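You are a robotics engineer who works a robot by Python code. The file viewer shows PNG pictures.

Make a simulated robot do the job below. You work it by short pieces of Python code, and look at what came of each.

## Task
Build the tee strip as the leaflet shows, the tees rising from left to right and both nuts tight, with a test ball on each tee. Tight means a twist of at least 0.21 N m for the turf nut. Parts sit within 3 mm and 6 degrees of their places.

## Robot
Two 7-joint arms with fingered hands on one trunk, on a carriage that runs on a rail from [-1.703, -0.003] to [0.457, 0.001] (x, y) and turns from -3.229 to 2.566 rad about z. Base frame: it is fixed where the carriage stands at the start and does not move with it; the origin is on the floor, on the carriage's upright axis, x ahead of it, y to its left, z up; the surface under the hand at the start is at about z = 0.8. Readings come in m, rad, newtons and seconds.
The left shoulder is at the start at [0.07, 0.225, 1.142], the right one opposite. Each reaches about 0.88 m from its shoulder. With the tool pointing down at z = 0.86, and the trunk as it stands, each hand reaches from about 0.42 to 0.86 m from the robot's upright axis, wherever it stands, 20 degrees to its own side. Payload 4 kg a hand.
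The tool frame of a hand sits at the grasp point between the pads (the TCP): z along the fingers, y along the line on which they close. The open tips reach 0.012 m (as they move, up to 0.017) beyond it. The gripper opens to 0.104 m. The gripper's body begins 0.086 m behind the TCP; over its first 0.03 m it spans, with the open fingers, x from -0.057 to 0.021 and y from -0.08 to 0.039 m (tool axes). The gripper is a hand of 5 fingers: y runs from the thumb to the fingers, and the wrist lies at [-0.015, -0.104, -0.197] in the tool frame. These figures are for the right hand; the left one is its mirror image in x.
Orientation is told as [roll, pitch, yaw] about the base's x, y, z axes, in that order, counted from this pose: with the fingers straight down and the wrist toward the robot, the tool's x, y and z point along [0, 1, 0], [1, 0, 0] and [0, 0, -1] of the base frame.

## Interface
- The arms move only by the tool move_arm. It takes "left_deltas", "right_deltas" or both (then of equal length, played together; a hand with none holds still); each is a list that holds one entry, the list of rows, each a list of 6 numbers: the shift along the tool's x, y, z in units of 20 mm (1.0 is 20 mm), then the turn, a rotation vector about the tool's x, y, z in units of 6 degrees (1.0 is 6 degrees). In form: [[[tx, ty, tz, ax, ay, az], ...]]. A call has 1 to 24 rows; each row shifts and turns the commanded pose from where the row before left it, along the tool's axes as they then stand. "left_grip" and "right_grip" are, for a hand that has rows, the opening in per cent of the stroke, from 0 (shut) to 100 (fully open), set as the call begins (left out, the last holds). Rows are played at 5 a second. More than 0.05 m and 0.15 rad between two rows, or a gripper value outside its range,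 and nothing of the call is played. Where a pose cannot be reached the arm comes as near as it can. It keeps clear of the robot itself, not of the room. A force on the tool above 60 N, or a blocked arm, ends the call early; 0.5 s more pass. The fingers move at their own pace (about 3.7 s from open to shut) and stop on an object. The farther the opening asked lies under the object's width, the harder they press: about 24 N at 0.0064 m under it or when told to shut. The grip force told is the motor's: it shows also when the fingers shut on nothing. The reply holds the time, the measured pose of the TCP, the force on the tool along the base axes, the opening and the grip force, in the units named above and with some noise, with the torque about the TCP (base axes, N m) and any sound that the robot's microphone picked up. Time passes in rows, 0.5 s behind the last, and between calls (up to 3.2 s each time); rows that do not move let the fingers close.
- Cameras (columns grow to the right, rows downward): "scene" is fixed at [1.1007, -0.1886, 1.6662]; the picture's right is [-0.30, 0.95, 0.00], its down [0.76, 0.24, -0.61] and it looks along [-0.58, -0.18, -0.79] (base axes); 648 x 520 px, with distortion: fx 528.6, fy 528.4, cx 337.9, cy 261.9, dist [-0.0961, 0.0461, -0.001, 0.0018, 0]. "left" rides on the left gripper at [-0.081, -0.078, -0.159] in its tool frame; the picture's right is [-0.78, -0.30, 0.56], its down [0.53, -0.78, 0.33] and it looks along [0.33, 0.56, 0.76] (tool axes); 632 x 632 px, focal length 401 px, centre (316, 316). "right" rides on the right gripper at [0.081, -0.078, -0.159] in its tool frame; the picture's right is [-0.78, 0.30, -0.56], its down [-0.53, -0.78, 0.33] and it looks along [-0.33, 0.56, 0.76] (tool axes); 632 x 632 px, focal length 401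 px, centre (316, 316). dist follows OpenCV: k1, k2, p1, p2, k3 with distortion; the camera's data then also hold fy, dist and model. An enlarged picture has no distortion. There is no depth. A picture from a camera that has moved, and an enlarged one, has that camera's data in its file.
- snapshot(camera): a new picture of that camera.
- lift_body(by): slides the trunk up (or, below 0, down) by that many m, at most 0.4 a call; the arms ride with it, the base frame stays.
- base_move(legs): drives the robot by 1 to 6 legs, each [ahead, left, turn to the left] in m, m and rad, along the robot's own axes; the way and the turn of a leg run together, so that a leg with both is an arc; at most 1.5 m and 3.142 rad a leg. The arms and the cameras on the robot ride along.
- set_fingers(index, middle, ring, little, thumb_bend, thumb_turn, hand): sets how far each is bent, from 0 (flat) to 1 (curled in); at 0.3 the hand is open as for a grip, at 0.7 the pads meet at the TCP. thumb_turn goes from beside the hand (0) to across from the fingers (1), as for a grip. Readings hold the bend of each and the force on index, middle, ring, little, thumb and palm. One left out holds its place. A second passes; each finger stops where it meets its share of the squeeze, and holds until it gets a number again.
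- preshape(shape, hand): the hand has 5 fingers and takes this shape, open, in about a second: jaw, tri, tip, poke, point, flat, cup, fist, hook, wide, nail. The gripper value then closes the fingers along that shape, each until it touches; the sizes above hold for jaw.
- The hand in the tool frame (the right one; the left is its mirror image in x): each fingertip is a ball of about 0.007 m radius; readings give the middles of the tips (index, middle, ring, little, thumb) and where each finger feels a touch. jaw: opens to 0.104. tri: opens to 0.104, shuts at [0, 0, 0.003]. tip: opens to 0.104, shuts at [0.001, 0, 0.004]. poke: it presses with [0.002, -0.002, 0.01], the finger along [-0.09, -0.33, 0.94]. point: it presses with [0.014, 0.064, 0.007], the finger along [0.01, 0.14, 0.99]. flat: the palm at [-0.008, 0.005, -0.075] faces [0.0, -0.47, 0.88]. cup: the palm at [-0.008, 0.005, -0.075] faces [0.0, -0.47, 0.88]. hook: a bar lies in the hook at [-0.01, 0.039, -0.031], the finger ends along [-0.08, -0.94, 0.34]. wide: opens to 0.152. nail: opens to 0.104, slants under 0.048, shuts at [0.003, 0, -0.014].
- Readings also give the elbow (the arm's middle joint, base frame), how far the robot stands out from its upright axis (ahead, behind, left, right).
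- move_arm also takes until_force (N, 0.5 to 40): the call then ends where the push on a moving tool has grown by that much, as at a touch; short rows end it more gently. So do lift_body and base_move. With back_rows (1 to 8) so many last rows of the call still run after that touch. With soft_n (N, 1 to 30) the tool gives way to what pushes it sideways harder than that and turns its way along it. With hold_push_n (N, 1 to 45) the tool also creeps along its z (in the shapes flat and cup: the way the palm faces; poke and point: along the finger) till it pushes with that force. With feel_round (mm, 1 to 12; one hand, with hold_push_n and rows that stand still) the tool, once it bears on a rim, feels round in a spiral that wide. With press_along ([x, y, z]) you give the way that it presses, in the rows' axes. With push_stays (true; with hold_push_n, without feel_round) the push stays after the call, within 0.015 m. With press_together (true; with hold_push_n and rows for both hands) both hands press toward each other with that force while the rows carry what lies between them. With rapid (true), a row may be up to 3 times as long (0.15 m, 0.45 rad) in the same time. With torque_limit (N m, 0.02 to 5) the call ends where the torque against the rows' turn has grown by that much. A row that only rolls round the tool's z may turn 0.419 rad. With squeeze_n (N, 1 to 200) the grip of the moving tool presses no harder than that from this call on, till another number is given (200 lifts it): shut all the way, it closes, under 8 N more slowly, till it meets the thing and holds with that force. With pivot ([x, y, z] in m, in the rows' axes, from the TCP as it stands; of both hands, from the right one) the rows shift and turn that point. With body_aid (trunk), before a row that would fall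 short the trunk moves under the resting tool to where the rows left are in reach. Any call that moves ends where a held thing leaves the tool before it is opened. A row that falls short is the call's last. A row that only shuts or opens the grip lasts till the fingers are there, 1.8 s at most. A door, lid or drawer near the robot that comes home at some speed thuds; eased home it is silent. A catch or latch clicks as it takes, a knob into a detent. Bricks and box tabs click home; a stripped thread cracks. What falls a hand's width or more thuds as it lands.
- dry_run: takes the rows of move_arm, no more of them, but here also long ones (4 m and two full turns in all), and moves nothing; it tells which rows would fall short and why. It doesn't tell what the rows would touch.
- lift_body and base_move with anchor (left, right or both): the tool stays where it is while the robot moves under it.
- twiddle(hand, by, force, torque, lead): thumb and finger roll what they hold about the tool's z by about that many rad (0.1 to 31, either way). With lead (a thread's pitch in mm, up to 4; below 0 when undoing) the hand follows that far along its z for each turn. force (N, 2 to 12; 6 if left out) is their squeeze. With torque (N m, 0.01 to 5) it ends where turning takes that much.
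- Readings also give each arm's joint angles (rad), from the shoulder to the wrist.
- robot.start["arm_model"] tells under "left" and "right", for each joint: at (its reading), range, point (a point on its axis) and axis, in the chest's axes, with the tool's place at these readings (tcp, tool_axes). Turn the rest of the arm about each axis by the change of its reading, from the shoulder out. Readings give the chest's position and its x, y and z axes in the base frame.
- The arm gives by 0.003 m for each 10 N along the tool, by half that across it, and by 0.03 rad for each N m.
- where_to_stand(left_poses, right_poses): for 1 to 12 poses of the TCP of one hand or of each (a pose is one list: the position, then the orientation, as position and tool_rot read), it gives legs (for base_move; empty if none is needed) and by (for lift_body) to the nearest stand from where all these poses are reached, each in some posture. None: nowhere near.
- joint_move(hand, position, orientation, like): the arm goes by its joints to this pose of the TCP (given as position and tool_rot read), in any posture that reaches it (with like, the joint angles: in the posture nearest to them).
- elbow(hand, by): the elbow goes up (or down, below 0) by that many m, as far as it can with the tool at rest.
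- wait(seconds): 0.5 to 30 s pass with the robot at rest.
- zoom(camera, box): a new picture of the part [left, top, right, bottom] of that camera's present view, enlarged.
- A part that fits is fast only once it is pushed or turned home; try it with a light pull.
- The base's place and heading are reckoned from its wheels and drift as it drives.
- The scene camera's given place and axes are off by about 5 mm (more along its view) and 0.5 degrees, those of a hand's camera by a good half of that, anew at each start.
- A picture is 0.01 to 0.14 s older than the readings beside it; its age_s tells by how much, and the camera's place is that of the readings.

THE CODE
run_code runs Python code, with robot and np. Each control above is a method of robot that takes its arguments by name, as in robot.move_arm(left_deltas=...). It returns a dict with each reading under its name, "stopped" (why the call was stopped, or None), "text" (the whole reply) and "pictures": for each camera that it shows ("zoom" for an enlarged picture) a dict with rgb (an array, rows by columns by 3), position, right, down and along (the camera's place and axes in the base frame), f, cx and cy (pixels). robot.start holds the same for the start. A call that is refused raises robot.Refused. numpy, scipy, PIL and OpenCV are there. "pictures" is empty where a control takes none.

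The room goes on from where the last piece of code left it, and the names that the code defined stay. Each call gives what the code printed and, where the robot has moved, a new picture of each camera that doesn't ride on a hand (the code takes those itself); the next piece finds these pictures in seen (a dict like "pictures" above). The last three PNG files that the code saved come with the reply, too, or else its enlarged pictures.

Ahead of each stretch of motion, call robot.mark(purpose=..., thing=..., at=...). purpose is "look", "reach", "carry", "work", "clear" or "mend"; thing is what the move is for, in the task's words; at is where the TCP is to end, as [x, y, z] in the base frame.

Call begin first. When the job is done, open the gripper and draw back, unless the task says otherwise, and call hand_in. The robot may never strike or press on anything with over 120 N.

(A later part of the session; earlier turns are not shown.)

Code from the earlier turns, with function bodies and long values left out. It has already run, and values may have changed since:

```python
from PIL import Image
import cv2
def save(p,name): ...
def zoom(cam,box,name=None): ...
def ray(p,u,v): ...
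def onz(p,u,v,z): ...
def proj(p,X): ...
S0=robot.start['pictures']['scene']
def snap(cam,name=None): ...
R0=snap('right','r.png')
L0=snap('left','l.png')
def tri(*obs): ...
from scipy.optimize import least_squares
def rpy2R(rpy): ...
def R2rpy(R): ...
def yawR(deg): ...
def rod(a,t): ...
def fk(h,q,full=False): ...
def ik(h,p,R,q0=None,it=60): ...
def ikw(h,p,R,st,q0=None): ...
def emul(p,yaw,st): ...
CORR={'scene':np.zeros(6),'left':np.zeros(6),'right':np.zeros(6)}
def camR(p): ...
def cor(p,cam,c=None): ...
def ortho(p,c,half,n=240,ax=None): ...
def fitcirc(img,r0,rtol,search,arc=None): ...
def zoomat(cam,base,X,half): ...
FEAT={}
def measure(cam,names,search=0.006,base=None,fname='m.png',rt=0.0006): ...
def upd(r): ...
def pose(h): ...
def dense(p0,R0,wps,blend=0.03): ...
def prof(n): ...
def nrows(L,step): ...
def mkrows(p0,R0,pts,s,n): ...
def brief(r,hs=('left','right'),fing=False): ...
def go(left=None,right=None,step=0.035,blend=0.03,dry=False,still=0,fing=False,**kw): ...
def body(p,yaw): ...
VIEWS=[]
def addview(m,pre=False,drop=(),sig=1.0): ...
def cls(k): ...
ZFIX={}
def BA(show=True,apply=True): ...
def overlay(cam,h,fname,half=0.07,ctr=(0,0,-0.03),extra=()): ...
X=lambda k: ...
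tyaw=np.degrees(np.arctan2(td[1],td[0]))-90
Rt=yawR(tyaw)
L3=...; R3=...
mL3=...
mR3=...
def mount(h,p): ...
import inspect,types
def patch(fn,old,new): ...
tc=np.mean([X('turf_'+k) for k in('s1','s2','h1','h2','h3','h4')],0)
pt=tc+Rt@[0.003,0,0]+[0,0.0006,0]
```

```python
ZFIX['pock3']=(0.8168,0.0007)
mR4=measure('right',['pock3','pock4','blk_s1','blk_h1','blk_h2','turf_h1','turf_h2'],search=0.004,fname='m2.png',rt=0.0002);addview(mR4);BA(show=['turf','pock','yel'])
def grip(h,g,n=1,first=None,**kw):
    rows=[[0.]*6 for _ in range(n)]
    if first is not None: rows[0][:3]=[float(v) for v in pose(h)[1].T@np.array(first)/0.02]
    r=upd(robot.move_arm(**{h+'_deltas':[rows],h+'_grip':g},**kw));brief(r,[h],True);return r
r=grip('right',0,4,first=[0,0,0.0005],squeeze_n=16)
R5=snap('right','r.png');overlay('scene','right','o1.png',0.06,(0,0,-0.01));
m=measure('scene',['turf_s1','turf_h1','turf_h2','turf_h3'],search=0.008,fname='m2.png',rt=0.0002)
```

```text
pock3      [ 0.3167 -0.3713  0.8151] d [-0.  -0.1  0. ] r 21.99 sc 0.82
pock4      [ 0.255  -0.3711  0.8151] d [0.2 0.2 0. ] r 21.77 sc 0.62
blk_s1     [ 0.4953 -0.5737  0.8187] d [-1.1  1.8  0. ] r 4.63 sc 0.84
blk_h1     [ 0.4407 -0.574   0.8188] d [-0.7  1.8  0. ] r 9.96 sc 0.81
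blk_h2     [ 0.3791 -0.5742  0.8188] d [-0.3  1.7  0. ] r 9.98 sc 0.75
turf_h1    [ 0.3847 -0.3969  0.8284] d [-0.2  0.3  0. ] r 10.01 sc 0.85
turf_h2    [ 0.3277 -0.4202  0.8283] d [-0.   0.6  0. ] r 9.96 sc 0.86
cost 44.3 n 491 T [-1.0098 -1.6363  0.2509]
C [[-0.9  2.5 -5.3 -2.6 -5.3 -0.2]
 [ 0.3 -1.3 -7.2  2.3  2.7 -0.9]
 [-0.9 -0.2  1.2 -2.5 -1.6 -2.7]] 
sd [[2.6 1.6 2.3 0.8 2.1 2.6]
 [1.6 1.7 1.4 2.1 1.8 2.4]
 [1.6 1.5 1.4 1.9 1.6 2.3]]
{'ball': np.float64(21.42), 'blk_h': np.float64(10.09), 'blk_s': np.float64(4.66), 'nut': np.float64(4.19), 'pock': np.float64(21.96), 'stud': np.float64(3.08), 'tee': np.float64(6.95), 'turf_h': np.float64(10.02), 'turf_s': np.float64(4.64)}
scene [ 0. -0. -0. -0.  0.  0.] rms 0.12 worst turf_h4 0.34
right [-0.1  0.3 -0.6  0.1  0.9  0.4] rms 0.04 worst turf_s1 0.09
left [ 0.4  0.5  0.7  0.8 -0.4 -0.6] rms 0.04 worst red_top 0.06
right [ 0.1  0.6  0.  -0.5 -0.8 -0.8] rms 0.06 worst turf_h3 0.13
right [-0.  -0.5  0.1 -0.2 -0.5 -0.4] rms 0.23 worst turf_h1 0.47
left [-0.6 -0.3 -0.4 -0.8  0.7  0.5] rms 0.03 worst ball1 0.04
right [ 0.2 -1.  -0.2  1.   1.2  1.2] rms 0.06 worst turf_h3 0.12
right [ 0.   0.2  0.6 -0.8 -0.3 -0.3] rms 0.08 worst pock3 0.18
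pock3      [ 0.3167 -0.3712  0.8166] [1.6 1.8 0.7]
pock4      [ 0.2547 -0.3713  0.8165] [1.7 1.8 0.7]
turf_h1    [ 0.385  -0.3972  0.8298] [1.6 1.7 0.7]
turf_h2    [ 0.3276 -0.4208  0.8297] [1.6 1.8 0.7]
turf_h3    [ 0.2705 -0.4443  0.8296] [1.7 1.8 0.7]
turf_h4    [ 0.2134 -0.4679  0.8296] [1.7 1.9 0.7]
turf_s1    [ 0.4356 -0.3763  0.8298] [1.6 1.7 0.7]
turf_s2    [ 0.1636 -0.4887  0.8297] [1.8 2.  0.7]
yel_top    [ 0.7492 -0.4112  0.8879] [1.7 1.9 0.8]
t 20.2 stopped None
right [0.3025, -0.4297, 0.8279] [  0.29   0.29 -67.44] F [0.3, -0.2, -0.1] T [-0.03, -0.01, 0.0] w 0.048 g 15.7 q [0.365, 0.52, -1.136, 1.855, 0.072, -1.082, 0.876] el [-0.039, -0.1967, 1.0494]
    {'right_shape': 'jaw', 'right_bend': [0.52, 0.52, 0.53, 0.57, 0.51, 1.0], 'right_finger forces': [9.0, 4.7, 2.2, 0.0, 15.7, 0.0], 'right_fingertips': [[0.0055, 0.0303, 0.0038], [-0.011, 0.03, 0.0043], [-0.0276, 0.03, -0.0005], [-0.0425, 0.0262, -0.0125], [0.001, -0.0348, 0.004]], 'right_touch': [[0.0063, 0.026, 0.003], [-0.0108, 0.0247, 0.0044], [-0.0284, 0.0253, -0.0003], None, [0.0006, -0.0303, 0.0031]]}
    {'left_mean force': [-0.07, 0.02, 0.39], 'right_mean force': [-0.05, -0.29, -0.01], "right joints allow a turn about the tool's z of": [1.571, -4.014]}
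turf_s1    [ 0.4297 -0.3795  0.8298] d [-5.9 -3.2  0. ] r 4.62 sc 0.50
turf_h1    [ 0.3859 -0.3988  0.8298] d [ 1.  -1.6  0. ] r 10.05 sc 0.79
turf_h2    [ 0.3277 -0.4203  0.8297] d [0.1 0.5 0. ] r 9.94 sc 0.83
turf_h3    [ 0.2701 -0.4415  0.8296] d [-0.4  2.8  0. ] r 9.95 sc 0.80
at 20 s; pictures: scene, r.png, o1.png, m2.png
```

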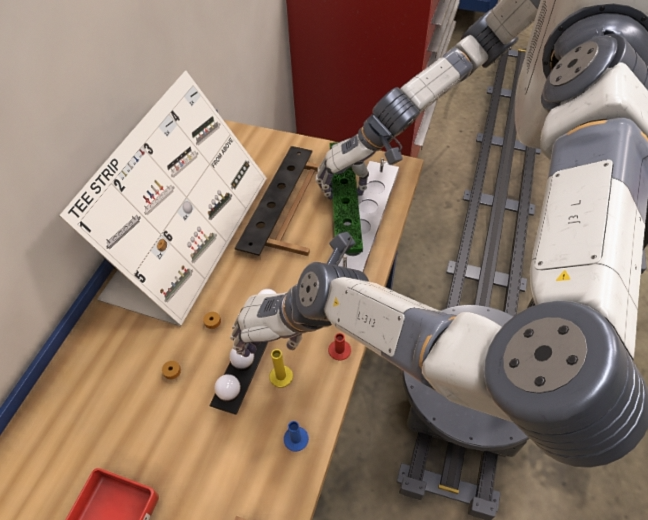

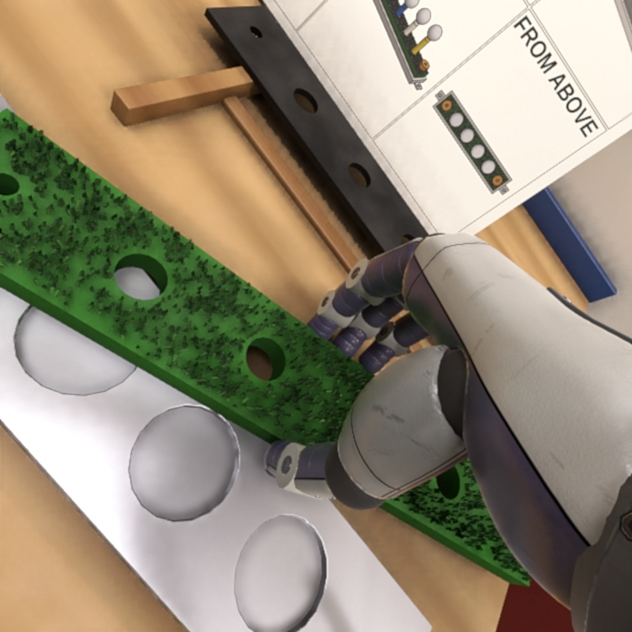

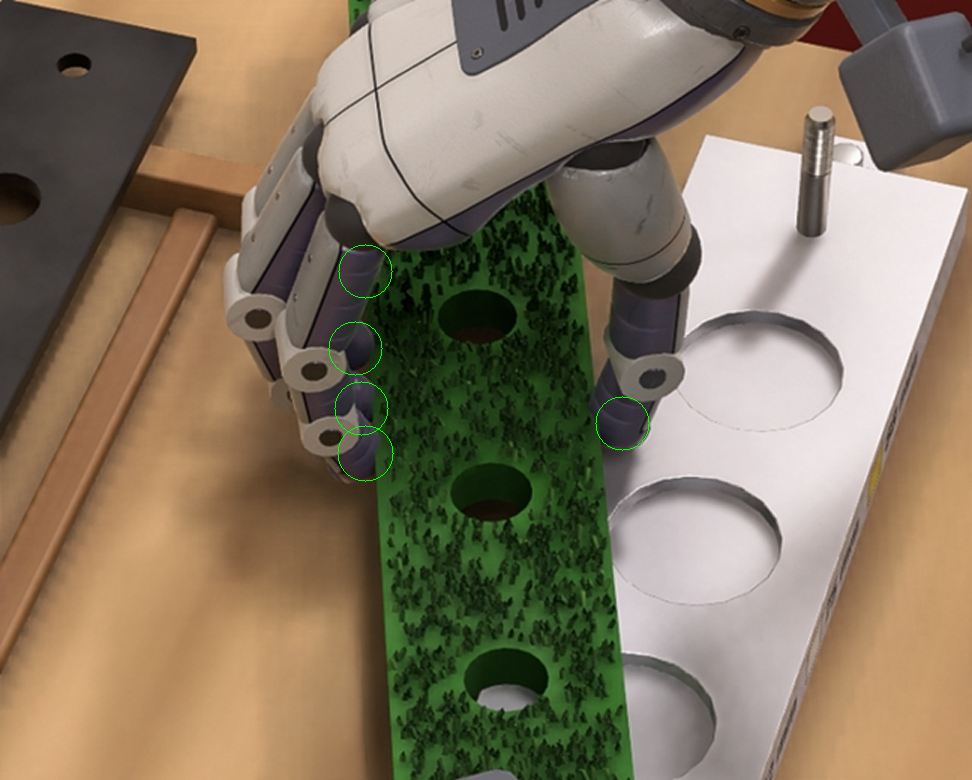

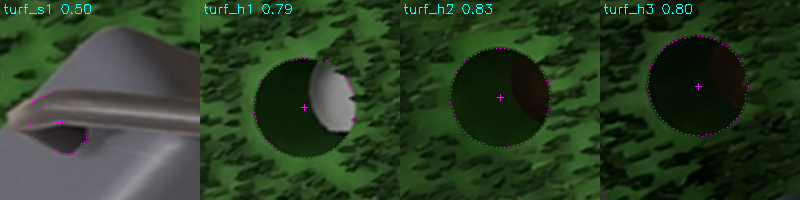

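```python
p,R=pose('right')
wr=[(p+[0,0,0.075],Rt),([0.0,-0.39,0.93],yawR(-52))]
d=go(right=wr,dry=True,step=0.028)
if 'every row is in reach' in d['text']:
    robot.mark(purpose='carry',thing='turf strip',at=[0.0,-0.39,0.93])
    r=go(right=wr,step=0.028,fing=True)
    R6=snap('right','r.png')
    p,R=pose('right');save(zoomat('scene',S0,p,0.16),'o1.png')
```

```text
16 rows: every row is in reach
right fingertips at the last pose, as now bent (base frame): [[0.023, -0.41, 0.926], [0.009, -0.42, 0.926], [-0.004, -0.431, 0.93], [-0.018, -0.437, 0.942], [-0.021, -0.362, 0.927]]
t 24.1 stopped None
right [-0.0001, -0.3915, 0.9297] [ -0.11  -0.11 -52.2 ] F [-0.4, -0.4, -0.8] T [0.03, -0.05, 0.03] w 0.0473 g 15.8 q [0.356, 1.548, -1.066, 2.08, 1.105, -0.33, 0.061] el [-0.226, -0.1019, 1.3135]
    {'right_shape': 'jaw', 'right_bend': [0.52, 0.52, 0.53, 0.57, 0.51, 1.0], 'right_finger forces': [8.8, 4.7, 2.6, 0.0, 16.1, 0.0], 'right_fingertips': [[0.0055, 0.0303, 0.0038], [-0.011, 0.03, 0.0043], [-0.027, 0.0302, 0.0013], [-0.0425, 0.0262, -0.0125], [0.0002, -0.0342, 0.0031]], 'right_touch': [[0.0059, 0.026, 0.004], [-0.0116, 0.0257, 0.0052], [-0.0276, 0.0245, -0.0011], None, [0.0001, -0.0301, 0.0033]]}
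    {"right joints allow a turn about the tool's z of": [0.0, 0.0]}
at 24 s; pictures: scene, r.png, o1.png
```

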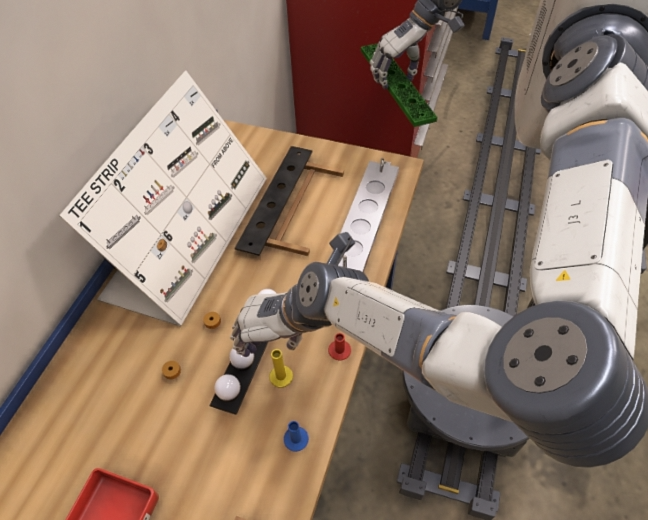

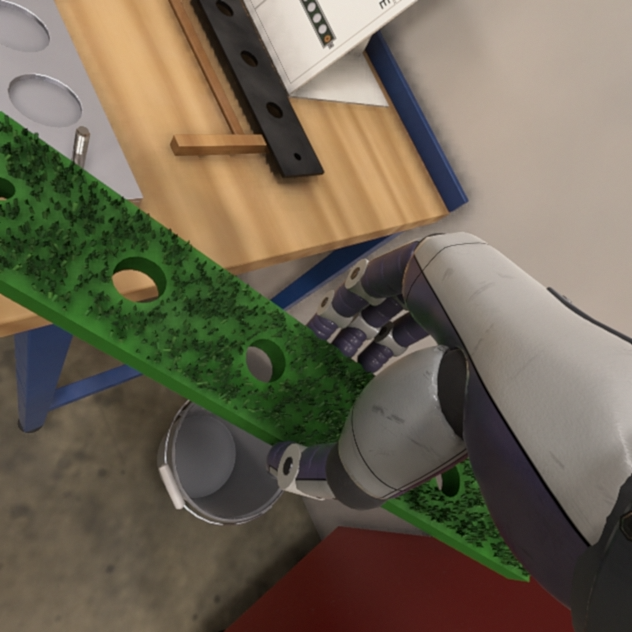

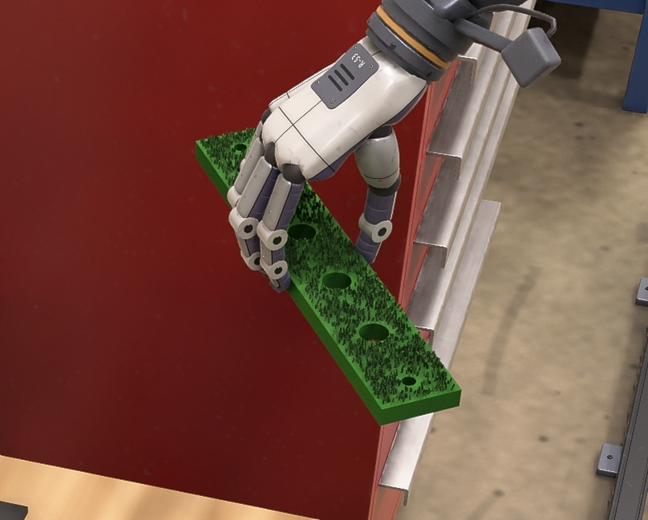

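```python
s1,s2=X('stud1top'),X('stud2top');BC=(s1+s2)/2;BD=(s1-s2)/np.linalg.norm(s1-s2)
for i in (1,2):
    q=BC+BD*(0.093-0.062*(i-1));q[2]=X('pock3')[2];FEAT['pock%d'%i]=[q,0.022,'c']
mR6=measure('right',['stud2top','pock4','blk_s2','blk_h4','blk_h3'],search=0.005,fname='m2.png',rt=0.0002)
R90=yawR(-90);y=X('yel_top');tg=y-R90@[0.002,0.001,0]-[0,0,0.014]
robot.mark(purpose='reach',thing='yellow tee',at=[float(v) for v in tg])
r=go(left=[(tg,R90)],step=0.02)
L4=snap('left')
r=grip('left',0,3,squeeze_n=7)
L5=snap('left','l.png');save(zoomat('scene',S0,y-[0,0,.03],0.06),'o1.png')
```

```text
stud2top   [ 0.2004 -0.3707  0.8556] d [1.  0.9 0. ] r 3.01 sc 0.81
pock4      [ 0.255  -0.3702  0.8165] d [0.3 1.1 0. ] r 21.81 sc 0.72
blk_s2     [ 0.2013 -0.576   0.82  ] d [0.9 0.8 0. ] r 4.65 sc 0.89
blk_h4     [ 0.2564 -0.5757  0.82  ] d [1.1 0.8 0. ] r 10.03 sc 0.82
blk_h3     [ 0.3186 -0.5755  0.82  ] d [1.1 0.8 0. ] r 10.04 sc 0.85
t 25.5 stopped None
left [0.7474, -0.4083, 0.8742] [ -0.11   0.17 -90.13] F [-0.7, 0.2, -0.1] T [-0.01, -0.02, -0.02] w 0.0391 g 0.1 q [0.562, 1.412, -1.353, 1.929, 0.278, -0.511, 1.272] el [0.8952, -0.0953, 1.2735]
    {"left joints allow a turn about the tool's z of": [0.175, -2.443]}
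t 27.7 stopped None
left [0.7472, -0.4083, 0.8746] [ -0.11   0.17 -90.13] F [0.0, 0.4, 0.0] T [0.01, -0.03, -0.01] w 0.0001 g 2.7 q [0.562, 1.412, -1.353, 1.929, 0.278, -0.513, 1.271] el [0.8952, -0.0953, 1.2735]
    {'left_shape': 'jaw', 'left_bend': [0.7, 0.71, 0.71, 0.71, 0.7, 1.0], 'left_finger forces': [0.0, 0.0, 0.1, 0.0, 0.1, 0.1], 'left_fingertips': [[-0.0059, 0.0036, 0.0041], [0.0107, 0.0036, 0.0036], [0.0277, 0.0043, 0.0007], [0.0424, 0.0058, -0.0126], [0.0, -0.0055, 0.0029]]}
    {'left_mean force': [0.02, 0.22, -0.13], 'right_mean force': [0.13, -0.06, -1.34], "left joints allow a turn about the tool's z of": [0.175, -2.443]}
at 28 s; pictures: scene, m2.png, l.png, o1.png
```

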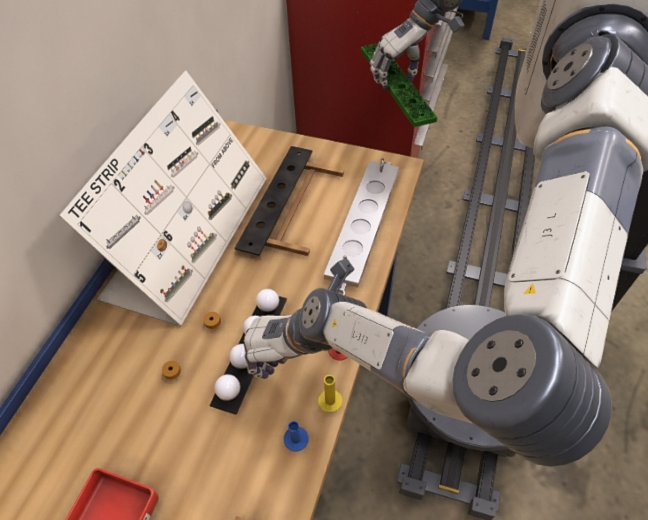

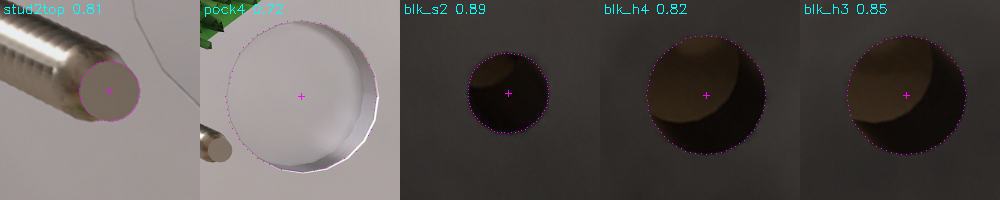

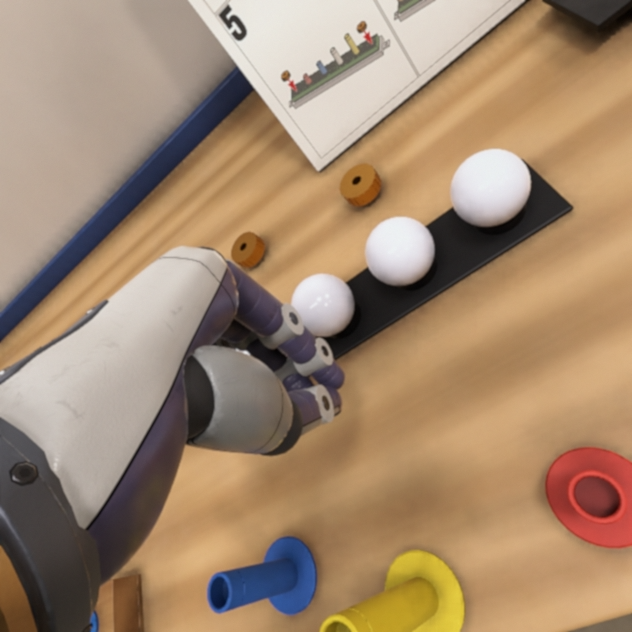

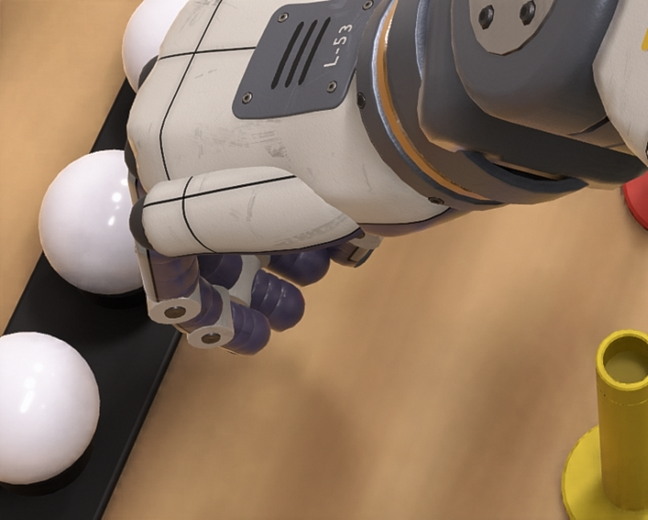

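```python
print(r['text'])
save(L4,'l.png')
Sc=cor(S0,'scene');yn=onz(Sc,330,379.5,0.888);print(yn,onz(Sc,330,401,0.804))
FEAT['yel2_top']=[yn,0.00695,'c']
m=measure('scene',['yel2_top','blue_top','ball1','ball4'],search=0.006,fname='m2.png',rt=0.0002)
FEAT['yel2_top'][0]=m['yel2_top']['Y']
save(zoomat('scene',S0,yn-[0,0,.05],0.08),'o1.png')
```

```text
time: 27.7
left_position: [0.7472, -0.4083, 0.8746]
left_tool_rot: [-0.002, 0.003, -1.573]
left_ft_force: [0.0, 0.4, 0.0]
left_mean force: [0.02, 0.22, -0.13]
left_ft_torque: [0.01, -0.03, -0.01]
left_width: 0.0001
left_grip_force: 2.7
left_shape: jaw
left_bend: [0.7, 0.71, 0.71, 0.71, 0.7, 1.0]
left_finger forces: [0.0, 0.0, 0.1, 0.0, 0.1, 0.1]
left_fingertips: [[-0.0059, 0.0036, 0.0041], [0.0107, 0.0036, 0.0036], [0.0277, 0.0043, 0.0007], [0.0424, 0.0058, -0.0126], [0.0, -0.0055, 0.0029]]
left_joint angles: [0.562, 1.412, -1.353, 1.929, 0.278, -0.513, 1.271]
left_elbow: [0.8952, -0.0953, 1.2735]
right_position: [-0.0, -0.3913, 0.9297]
right_tool_rot: [-0.002, -0.002, -0.911]
right_ft_force: [-0.2, -0.5, -1.1]
right_mean force: [0.13, -0.06, -1.34]
right_ft_torque: [0.0, -0.01, 0.01]
right_width: 0.0474
right_grip_force: 15.9
right_shape: jaw
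right_bend: [0.52, 0.52, 0.53, 0.57, 0.51, 1.0]
right_finger forces: [8.8, 4.9, 2.6, 0.0, 16.0, 0.0]
right_fingertips: [[0.0055, 0.0303, 0.0038], [-0.011, 0.03, 0.0043], [-0.027, 0.0302, 0.0013], [-0.0425, 0.0262, -0.0125], [0.0002, -0.0342, 0.0031]]
right_touch: [[0.0069, 0.0261, 0.0038], [-0.0104, 0.0245, 0.0042], [-0.0265, 0.0245, 0.0001], -, [0.0, -0.032, 0.0029]]
right_joint angles: [0.356, 1.546, -1.066, 2.08, 1.103, -0.332, 0.063]
right_elbow: [-0.226, -0.1019, 1.3135]
left joints allow a turn about the tool's z of: [0.175, -2.443]
trunk travel left (down, up): [-0.829, 0.111]
robot x, y, heading: [0.3333, 0.0005, -1.542]
stands out: [0.467, 0.228, 0.624, 2.261]
chest position: [0.3348, 0.0007, 1.334]
chest axes: [[0.0296, -0.9996, -0.0001], [0.9996, 0.0296, 0.0001], [-0.0001, -0.0001, 1.0]]
[ 0.7658 -0.3129  0.888 ] [ 0.7676 -0.3138  0.804 ]
yel2_top   [ 0.7669 -0.3135  0.888 ] d [ 1.2 -0.6  0. ] r 6.92 sc 0.86
blue_top   [ 0.8476 -0.347   0.8619] d [-0.  0.  0.] r 6.95 sc 0.89
ball1      [ 0.6222 -0.4851  0.831 ] d [ 0.1 -0.  -0. ] r 21.39 sc 0.88
ball4      [ 0.8083 -0.4843  0.831 ] d [ 0. -0. -0.] r 21.36 sc 0.89
at 28 s; pictures: l.png, m2.png, o1.png
```

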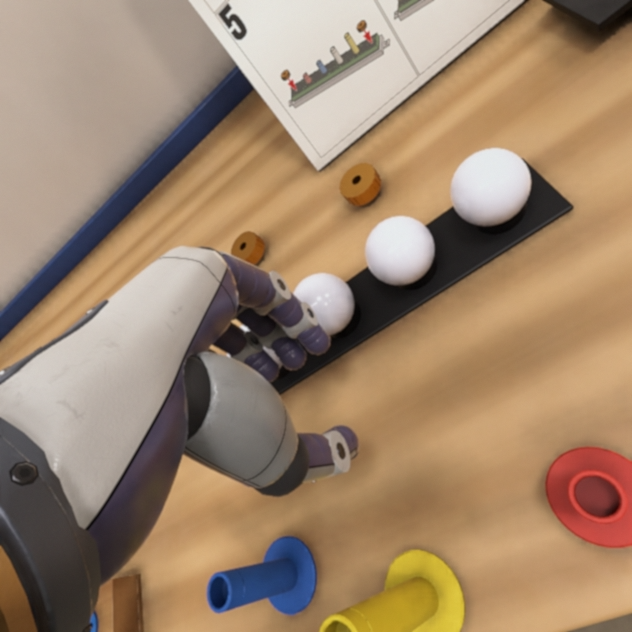

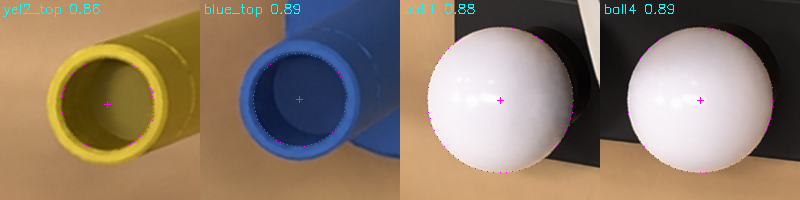

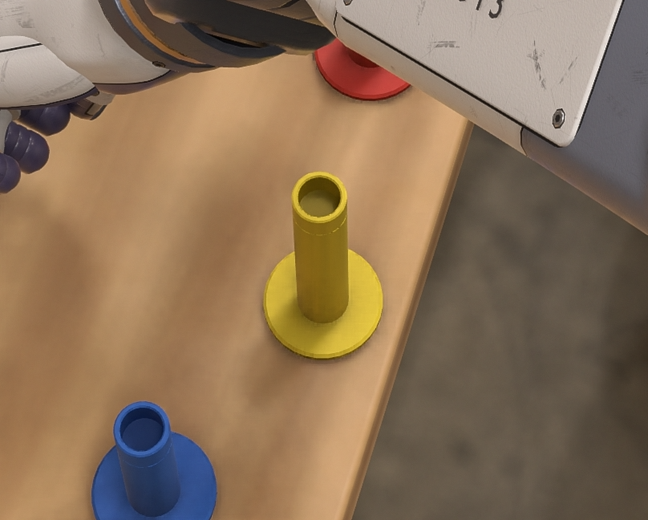

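```python
y=X('yel2_top');tg=y-R90@[0.002,0.001,0]-[0,0,0.014];p,R=pose('left')
wl=[([p[0]+0.003,p[1]+0.02,0.925],R90),([tg[0],tg[1],0.925],R90),(tg,R90)]
d=go(wl,dry=True,step=0.02,blend=0.02)
def intool(h,Y):
    p,R=pose(h);return R.T@(np.array(Y)-p)
if 'every row is in reach' in d['text']:
    robot.mark(purpose='mend',thing='yellow tee',at=[float(v) for v in tg])
    r=go(wl,step=0.02,blend=0.02,left_grip=42,fing=True)
    L6=snap('left','l.png')
    m=measure('left',['yel2_top','ball1','ball2','ball3'],search=0.005,fname='m2.png',rt=0.0002)
    print(intool('left',m['yel2_top']['Y']))
```

```text
11 rows: every row is in reach
left fingertips at the last pose, as now bent (base frame): [[0.759, -0.317, 0.869], [0.776, -0.316, 0.869], [0.792, -0.317, 0.874], [0.807, -0.319, 0.887], [0.765, -0.308, 0.87]]
t 30.3 stopped None
left [0.7642, -0.3123, 0.8729] [  0.    -0.29 -90.01] F [-0.2, -0.5, -0.2] T [0.01, 0.02, 0.01] w 0.0431 g 0.0 q [0.501, 1.599, -1.55, 2.07, -0.29, -0.469, 1.803] el [0.9024, -0.0578, 1.3274]
    {'left_shape': 'jaw', 'left_bend': [0.53, 0.54, 0.53, 0.53, 0.53, 1.0], 'left_finger forces': [0.0, 0.0, 0.1, 0.0, 0.1, 0.0], 'left_fingertips': [[-0.0058, 0.0292, 0.0033], [0.0112, 0.0284, 0.004], [0.0272, 0.0307, 0.0001], [0.0426, 0.0326, -0.0119], [0.0002, -0.0303, 0.003]]}
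    {"left joints allow a turn about the tool's z of": [5.061, -2.443]}
yel2_top   [ 0.7665 -0.3133  0.888 ] d [-0.4  0.2  0. ] r 6.98 sc 0.92
ball1      [ 0.6216 -0.4851  0.8312] d [-0.6  0.   0.1] r 21.44 sc 0.90
ball2      [ 0.6837 -0.4848  0.8311] d [-0.5 -0.   0. ] r 21.41 sc 0.87
ball3      [ 0.7459 -0.4846  0.831 ] d [-0.3 -0.  -0.1] r 21.45 sc 0.90
[ 0.0023  0.0011 -0.0151]
at 30 s; pictures: scene, l.png, m2.png
```

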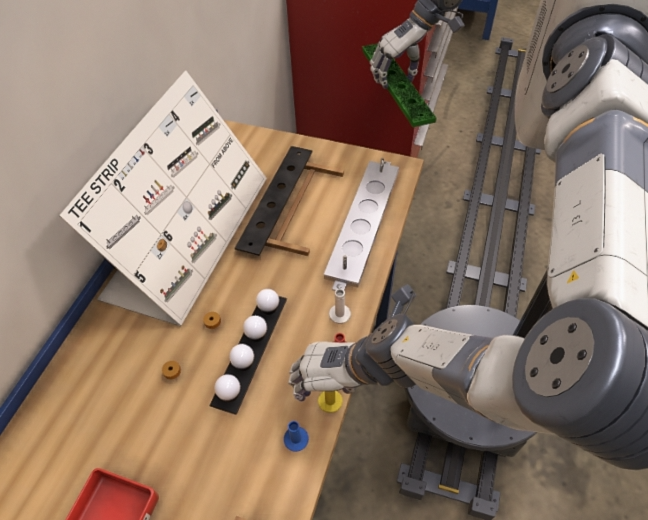

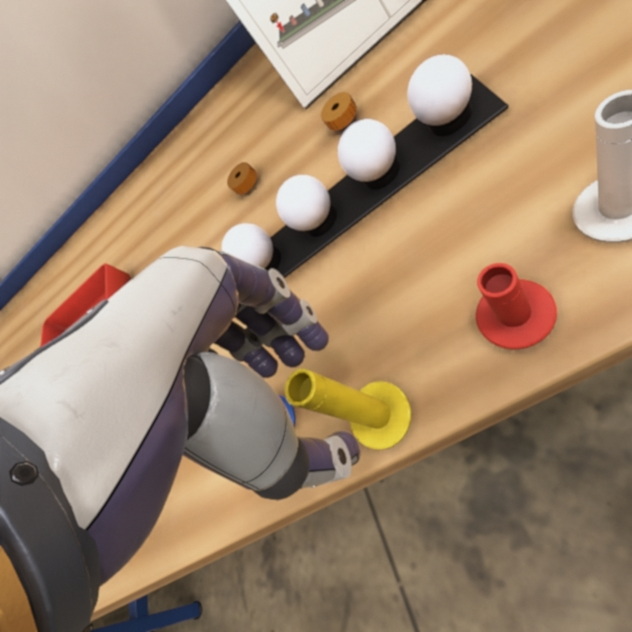

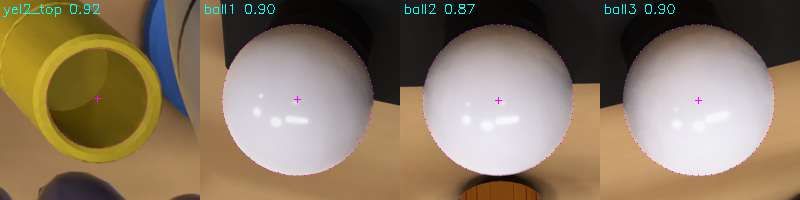

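```python
m=measure('left',['yel2_top','ball1','ball2','ball3','nut1','nut2','red_top'],search=0.003,fname='m2.png',rt=0.0002);addview(m)
m=measure('scene',['yel2_top','pock1','pock2','stud1top','white_top'],search=0.003,fname='m1.png',rt=0.0002);addview(m);addview(mR6,drop=['pock4'])
BA(show=['pock','stud','yel','white','red','blue'])
r=grip('left',0,2,squeeze_n=7)
L7=snap('left');save(zoom('left',[250,300,450,500]),'l.png');save(zoomat('scene',S0,y-[0,0,.05],0.06),'o1.png')
```

```text
yel2_top   [ 0.7666 -0.3133  0.888 ] d [-0.4  0.2  0. ] r 6.98 sc 0.91
ball1      [ 0.6216 -0.485   0.8312] d [-0.6  0.   0.1] r 21.44 sc 0.90
ball2      [ 0.6837 -0.4848  0.8311] d [-0.5 -0.   0. ] r 21.43 sc 0.87
ball3      [ 0.7459 -0.4846  0.831 ] d [-0.3 -0.  -0.1] r 21.43 sc 0.90
nut1       [ 0.6848 -0.576   0.8179] d [-0.5 -0.2  0. ] r 4.14 sc 0.92
nut2       [ 0.802  -0.6013  0.8179] d [-0.3 -0.1  0. ] r 4.10 sc 0.93
red_top    [ 0.6669 -0.3272  0.8497] d [-0.5  0.2  0. ] r 6.99 sc 0.91
yel2_top   [ 0.7686 -0.3135  0.888 ] d [1.6 0.1 0. ] r 7.07 sc 0.22
pock1      [ 0.4409 -0.3706  0.8166] d [0.4 0.2 0. ] r 21.87 sc 0.79
pock2      [ 0.379  -0.3708  0.8166] d [0.5 0.2 0. ] r 21.89 sc 0.78
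stud1top   [ 0.4957 -0.3705  0.8556] d [0.1 0.  0. ] r 3.01 sc 0.84
white_top  [ 0.5931 -0.3504  0.8749] d [-0. -0.  0.] r 6.90 sc 0.88
cost 52.7 n 568 T [-0.6583 -0.9642  0.3846]
C [[-1.8  1.8 -4.5 -2.8 -4.4  0.5]
 [ 0.5 -0.9 -7.2  2.9  2.9 -0.2]
 [-1.3  0.3  1.  -3.1 -1.2 -1.9]] 
sd [[2.1 1.5 1.9 0.7 1.7 2.1]
 [1.5 1.6 1.4 1.7 1.5 1.8]
 [1.4 1.4 1.3 1.5 1.4 1.7]]
{'ball': np.float64(21.41), 'blk_h': np.float64(10.08), 'blk_s': np.float64(4.66), 'nut': np.float64(4.17), 'pock': np.float64(21.92), 'stud': np.float64(3.06), 'tee': np.float64(6.96), 'turf_h': np.float64(10.01), 'turf_s': np.float64(4.64)}
right [ 0.1  0.8 -0.  -0.5 -0.9 -0.8] rms 0.06 worst turf_h3 0.13
right [ 0.  -0.4  0.1 -0.2 -0.5 -0.4] rms 0.23 worst turf_h1 0.48
left [-0.9 -0.3 -0.3 -0.7  0.6  0.5] rms 0.03 worst ball3 0.04
right [ 0.3 -0.8 -0.1  1.   1.1  1.3] rms 0.06 worst turf_h3 0.12
right [ 0.2  0.2  0.7 -0.8 -0.3 -0.2] rms 0.08 worst pock3 0.17
left [ 0.4 -0.1 -0.1 -0.1  0.1 -0.1] rms 0.06 worst yel2_top 0.1
scene [-0. -0.  0. -0. -0. -0.] rms 0.12 worst yel2_top 0.26
right [-0.3 -0.3  0.   0.1  0.3 -0.2] rms 0.01 worst blk_s2 0.02
blue_top   [ 0.8473 -0.3468  0.8619] [1.7 1.8 0.8]
pock1      [ 0.4407 -0.3699  0.8166] [1.5 1.6 0.7]
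pock2      [ 0.3788 -0.37    0.8166] [1.5 1.6 0.7]
pock3      [ 0.3166 -0.3704  0.8167] [1.5 1.6 0.7]
pock4      [ 0.2547 -0.3705  0.8166] [1.5 1.6 0.7]
red_top    [ 0.6671 -0.3269  0.8496] [1.6 1.7 0.8]
stud1top   [ 0.4954 -0.3699  0.8555] [1.5 1.6 0.7]
stud2top   [ 0.1994 -0.3707  0.8556] [1.5 1.6 0.7]
white_top  [ 0.5929 -0.3498  0.8749] [1.6 1.6 0.7]
yel2_top   [ 0.7675 -0.3137  0.8865] [1.7 1.8 0.8]
yel_top    [ 0.7489 -0.4108  0.8879] [1.6 1.7 0.8]
t 32.4 stopped None
left [0.7638, -0.3125, 0.8729] [  0.11  -0.29 -90.01] F [0.4, 0.7, 0.4] T [-0.02, 0.01, -0.02] w 0.0102 g 5.0 q [0.501, 1.599, -1.55, 2.07, -0.29, -0.471, 1.803] el [0.9024, -0.0578, 1.3274]
    {'left_shape': 'jaw', 'left_bend': [0.67, 0.66, 0.7, 0.7, 0.65, 1.0], 'left_finger forces': [2.9, 1.9, 0.0, 0.1, 5.1, 0.1], 'left_fingertips': [[-0.0057, 0.0106, 0.0039], [0.0111, 0.0114, 0.0039], [0.0272, 0.0059, 0.0009], [0.044, 0.0072, -0.0124], [-0.0008, -0.0138, 0.0029]], 'left_touch': [[-0.0033, 0.0072, 0.0032], [0.0079, 0.0072, 0.0036], None, None, [0.0002, -0.0086, 0.0033]]}
    {'left_mean force': [-0.07, 0.27, 0.17], 'right_mean force': [0.01, 0.0, -1.22], "left joints allow a turn about the tool's z of": [5.061, -2.443]}
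at 32 s; pictures: scene, m1.png, l.png, o1.png
```

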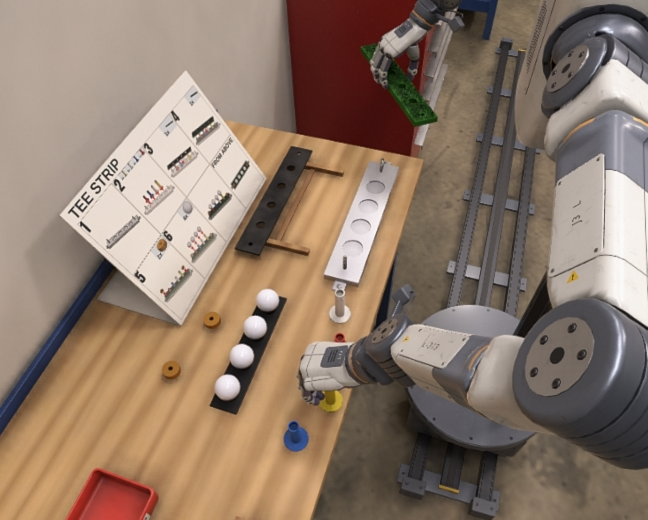

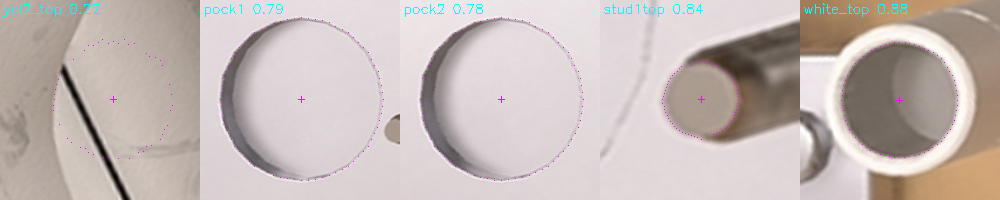

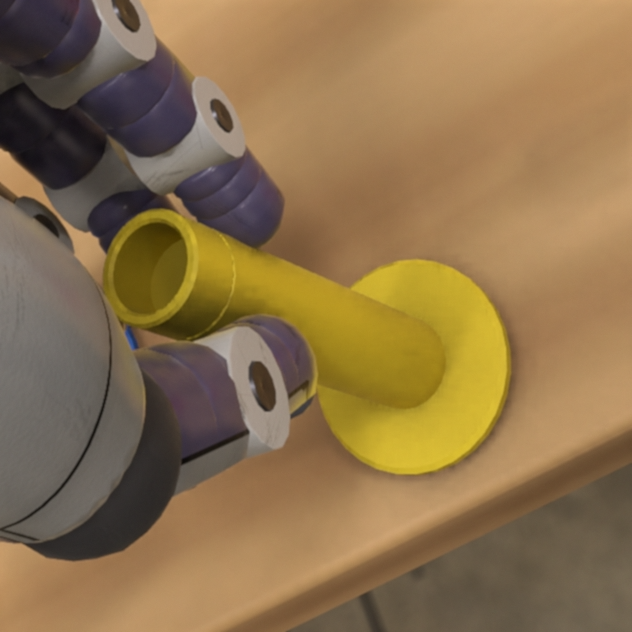

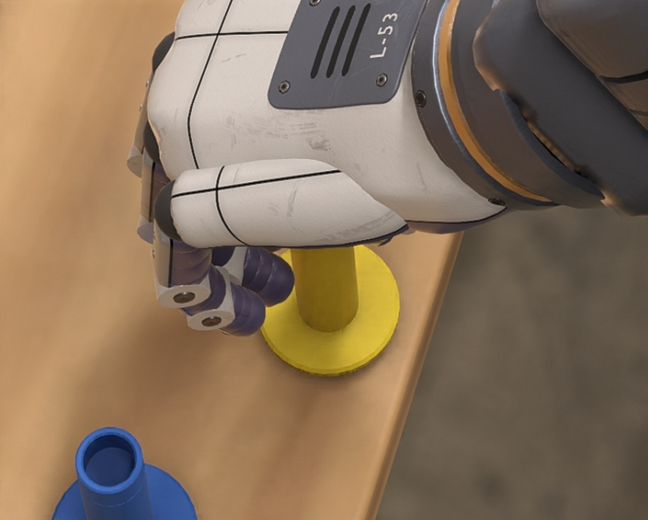

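```python
del VIEWS[-2]['m']['yel2_top']; del VIEWS[-3]['m']['yel2_top']
import io,contextlib
def quiet(f,*a,**k):
    with contextlib.redirect_stdout(io.StringIO()): return f(*a,**k)
quiet(BA)
p,R=pose('left');pk=X('pock4');off=R90@[0.0023,0.0,0];hz=p[2]-0.8
tg=np.array([pk[0]-off[0],pk[1]-off[1],0.8166+0.007+hz])
wl=[([p[0],p[1],0.935],R90),([0.62,-0.415,0.945],R90),([tg[0],tg[1],0.935],R90),(tg,R90)]
d=go(wl,dry=True)
if 'every row is in reach' in d['text']:
    robot.mark(purpose='carry',thing='yellow tee',at=[float(tg[0]),float(tg[1]),float(0.8126+hz)])
    r=go(wl,fing=True)
    L8=snap('left','l.png');save(zoom('left',[270,290,500,520]),'o1.png');save(zoom('right',[0,0,200,200]),'o2.png')
```

```text
21 rows: every row is in reach
left fingertips at the last pose, as now bent (base frame): [[0.247, -0.384, 0.893], [0.264, -0.385, 0.893], [0.28, -0.378, 0.896], [0.296, -0.38, 0.909], [0.252, -0.359, 0.894]]
t 37.1 stopped None
left [0.2533, -0.371, 0.8963] [ -0.17   0.06 -90.13] F [-0.4, 0.3, -0.5] T [-0.01, -0.02, 0.0] w 0.01 g 5.3 q [0.641, 0.117, -1.531, 1.843, 0.003, -1.707, 1.508] el [0.5901, -0.2669, 1.0613]
    {'left_shape': 'jaw', 'left_bend': [0.67, 0.66, 0.7, 0.7, 0.65, 1.0], 'left_finger forces': [2.5, 2.7, 0.0, 0.0, 4.7, 0.1], 'left_fingertips': [[-0.0057, 0.0106, 0.0039], [0.0111, 0.0114, 0.0039], [0.0272, 0.0059, 0.0009], [0.044, 0.0072, -0.0124], [0.0001, -0.015, 0.0034]], 'left_touch': [[-0.0019, 0.0075, 0.0043], [0.0078, 0.0068, 0.0041], None, None, [0.0008, -0.009, 0.003]]}
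    {"left joints allow a turn about the tool's z of": [4.189, -0.524]}
at 37 s; pictures: scene, l.png, o1.png, o2.png
```

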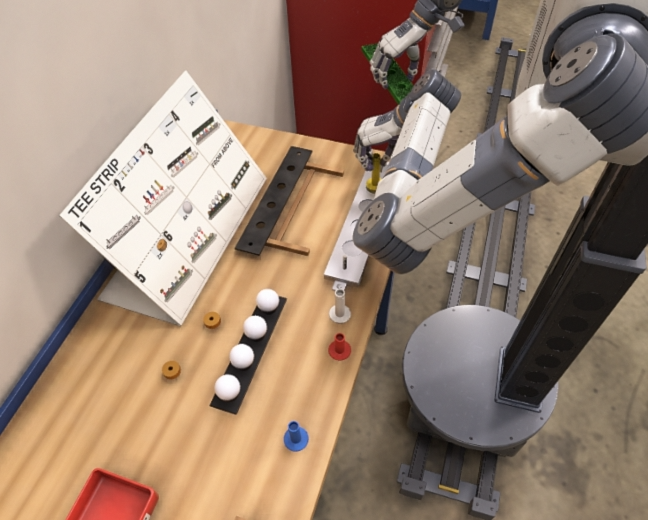

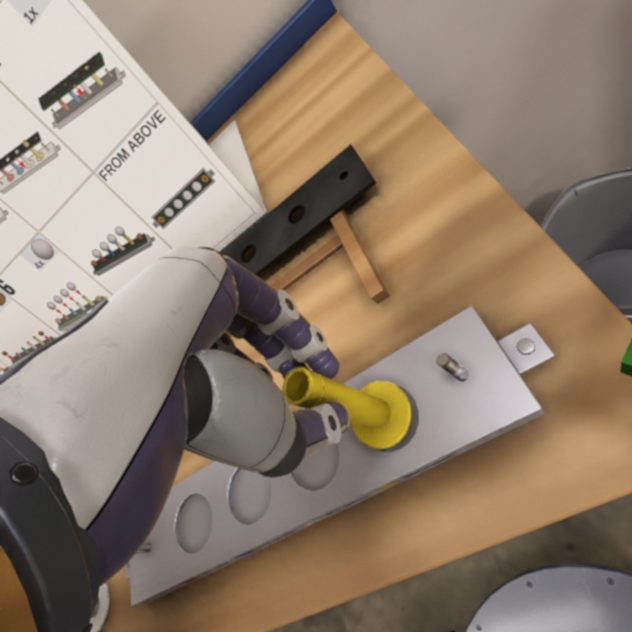

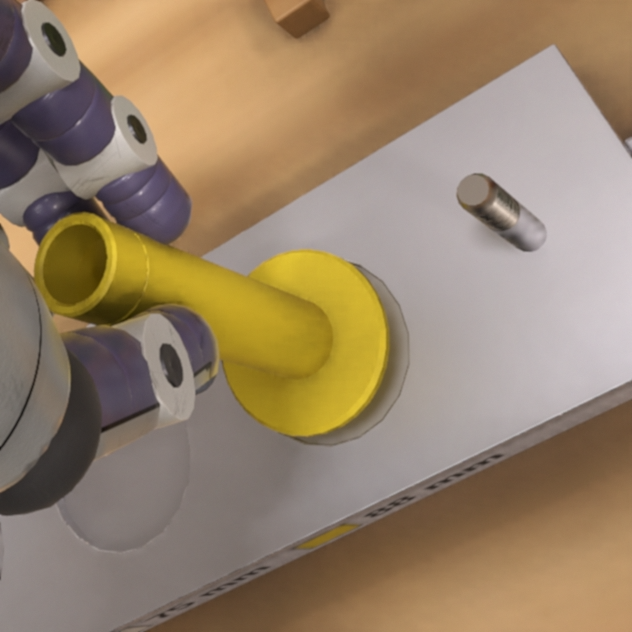

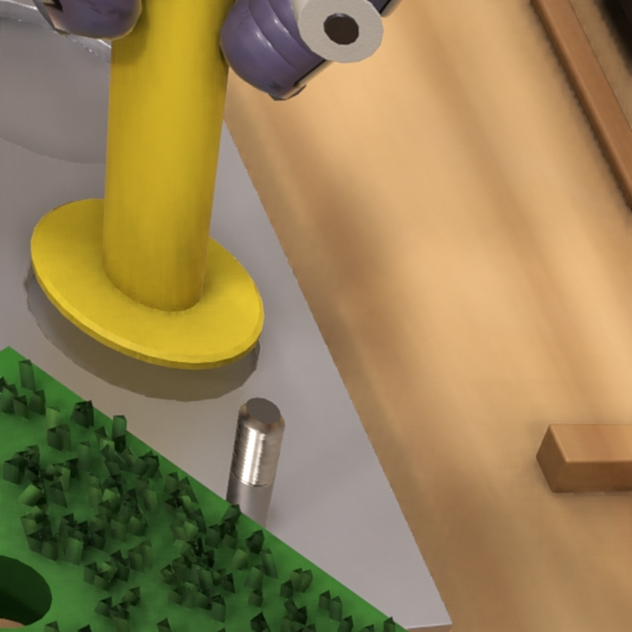

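```python
LOC={}
def locate(cam,names,fname='m2.png',search=0.004,minsc=0.6,add=False):
    m=quiet(measure,cam,names,search=search,fname=fname,rt=0.0002);m={k:v for k,v in m.items() if v['sc']>minsc}
    if not m: print('no features');LOC[cam]=CORR[cam];return m
    po=next(iter(m.values()))['pose'];Xs=np.array([X(k) for k in m]);xy=np.array([v['xy'] for v in m.values()])
    def f(c):
        pc=cor(po,cam,CORR[cam]+c);cc=(Xs-pc['position'])@camR(pc)
        return np.r_[((cc[:,:2]/cc[:,2:]-xy)*cc[:,2:]).ravel()/0.00012,c/([.001]*3+[.002]*3)]
    s=least_squares(f,np.zeros(6),x_scale=1e-3);s=least_squares(f,s.x,x_scale=1e-3,loss='soft_l1',f_scale=2);LOC[cam]=CORR[cam]+s.x
    print(cam,'loc',np.round(s.x*1e3,1),{k:round(float(np.linalg.norm(e))*.12,2) for k,e in zip(m,s.fun[:-6].reshape(-1,2))})
    if add: addview(m)
    return m
def lc(p,cam): return cor(p,cam,LOC.get(cam,CORR[cam]) if cam!='scene' else CORR[cam])
def cmask(rgb,col):
    h=cv2.cvtColor(cv2.GaussianBlur(rgb,(0,0),.8),cv2.COLOR_RGB2HSV).astype(int);H,S,V=h[...,0],h[...,1],h[...,2]
    return {'yel':(H>19)&(H<34)&(S>140),'blue':(H>100)&(H<122)&(S>105),'red':((H<6)|(H>172))&(S>120),'nut':(H>6)&(H<22)&(S>150)}[col]
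def edgepts(rgb):
    e=cv2.Canny(cv2.GaussianBlur(rgb,(0,0),1.2),14,35,L2gradient=True);v,u=np.nonzero(e);return np.stack([u,v],1)+.5
def rays(pc,uv):
    return np.stack([(uv[:,0]-pc['cx'])/pc['f'],(uv[:,1]-pc['cy'])/pc['f'],np.ones(len(uv))],1)@camR(pc).T
def circ(c,r,n=60):
    t=np.linspace(0,2*np.pi,n);return np.array(c)+r*np.stack([np.cos(t),np.sin(t),0*t],1)
def draw(im,pc,pts,col):
    for u,v in proj(pc,pts): cv2.circle(im,(int(u),int(v)),1,col,-1)
def fitdisc(c0,r,th,cams,col=None,extra=(),fname='o1.png',zs=0.002):
    D=[]
    for cam in cams:
        z=zoomat(cam,snap(cam),c0,r+0.008)
        if z is None: continue
        pc=lc(z,cam)
        if col:
            cs=cv2.findContours(cmask(z['rgb'],col).astype(np.uint8),cv2.RETR_LIST,cv2.CHAIN_APPROX_NONE)[0]
            if not cs: continue
            uv=np.vstack([c[:,0,:] for c in cs])+.5
        else: uv=edgepts(z['rgb'])
        D.append([pc,rays(pc,uv),z])
    def res(c,pc,d):
        o=pc['position'];a=o[:2]+d[:,:2]*((c[2]-o[2])/d[:,2:])-c[:2];b=d[:,:2]*(th/d[:,2:])
        t=np.clip(-(a*b).sum(1)/(b*b).sum(1),0,1);return np.linalg.norm(a+b*t[:,None],axis=1)-r
    c=np.array(c0,float)
    for w in (0.005,0.002,0.001):
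        sel=[np.abs(res(c,pc,d))<w for pc,d,z in D]
        s=least_squares(lambda c:np.r_[np.concatenate([res(c,pc,d[k]) for (pc,d,z),k in zip(D,sel)]),np.full(40,(c[2]-c0[2])*0.0002/zs)],c,x_scale=1e-3,loss='cauchy',f_scale=w/5);c=s.x
    ims=[]
    for (pc,d,z),k in zip(D,sel):
        im=z['rgb'].copy();draw(im,pc,circ(c+[0,0,th],r),(255,0,255))
        for cc,rr in extra: draw(im,pc,circ(cc,rr),(0,255,255))
        ims.append(cv2.resize(im,(int(im.shape[1]*480/im.shape[0]),480),interpolation=cv2.INTER_AREA));print('  n',k.sum(),'med',round(float(np.median(np.abs(res(c,pc,d[k]))))*1e3,2) if k.sum() else None,end='')
    Image.fromarray(np.hstack(ims)).save(fname);print('  disc bottom centre',c);return c
locate('left',['stud2top','pock1','blk_s2','blk_h4','blk_h3'],add=True);locate('right',['stud2top','blk_s2','blk_h4','blk_h3'],fname='m1.png')
c=fitdisc(X('pock4')+[0,0,0.007],0.021,0.003,['left','right','scene'],'yel',extra=[(X('pock4'),0.022)])
print((X('pock4')-c)*1e3,intool('left',c))
```

```text
left loc [-0.2 -0.8 -0.8 -2.4  0.   1.8] {'stud2top': 0.04, 'pock1': 0.07, 'blk_s2': 0.03, 'blk_h4': 0.01, 'blk_h3': 0.07}
right loc [ 0.2 -0.   0.3 -0.3  0.5  0.2] {'stud2top': 0.0, 'blk_s2': 0.01, 'blk_h4': 0.03, 'blk_h3': 0.03}
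  n 832 med 0.15  n 703 med 0.15  n 111 med 0.61  disc bottom centre [ 0.2547 -0.371   0.8252]
[-0.026   0.6414 -8.5759] [0.0017 0.0001 0.0711]
at 37 s; pictures: m2.png, m1.png, o1.png
```

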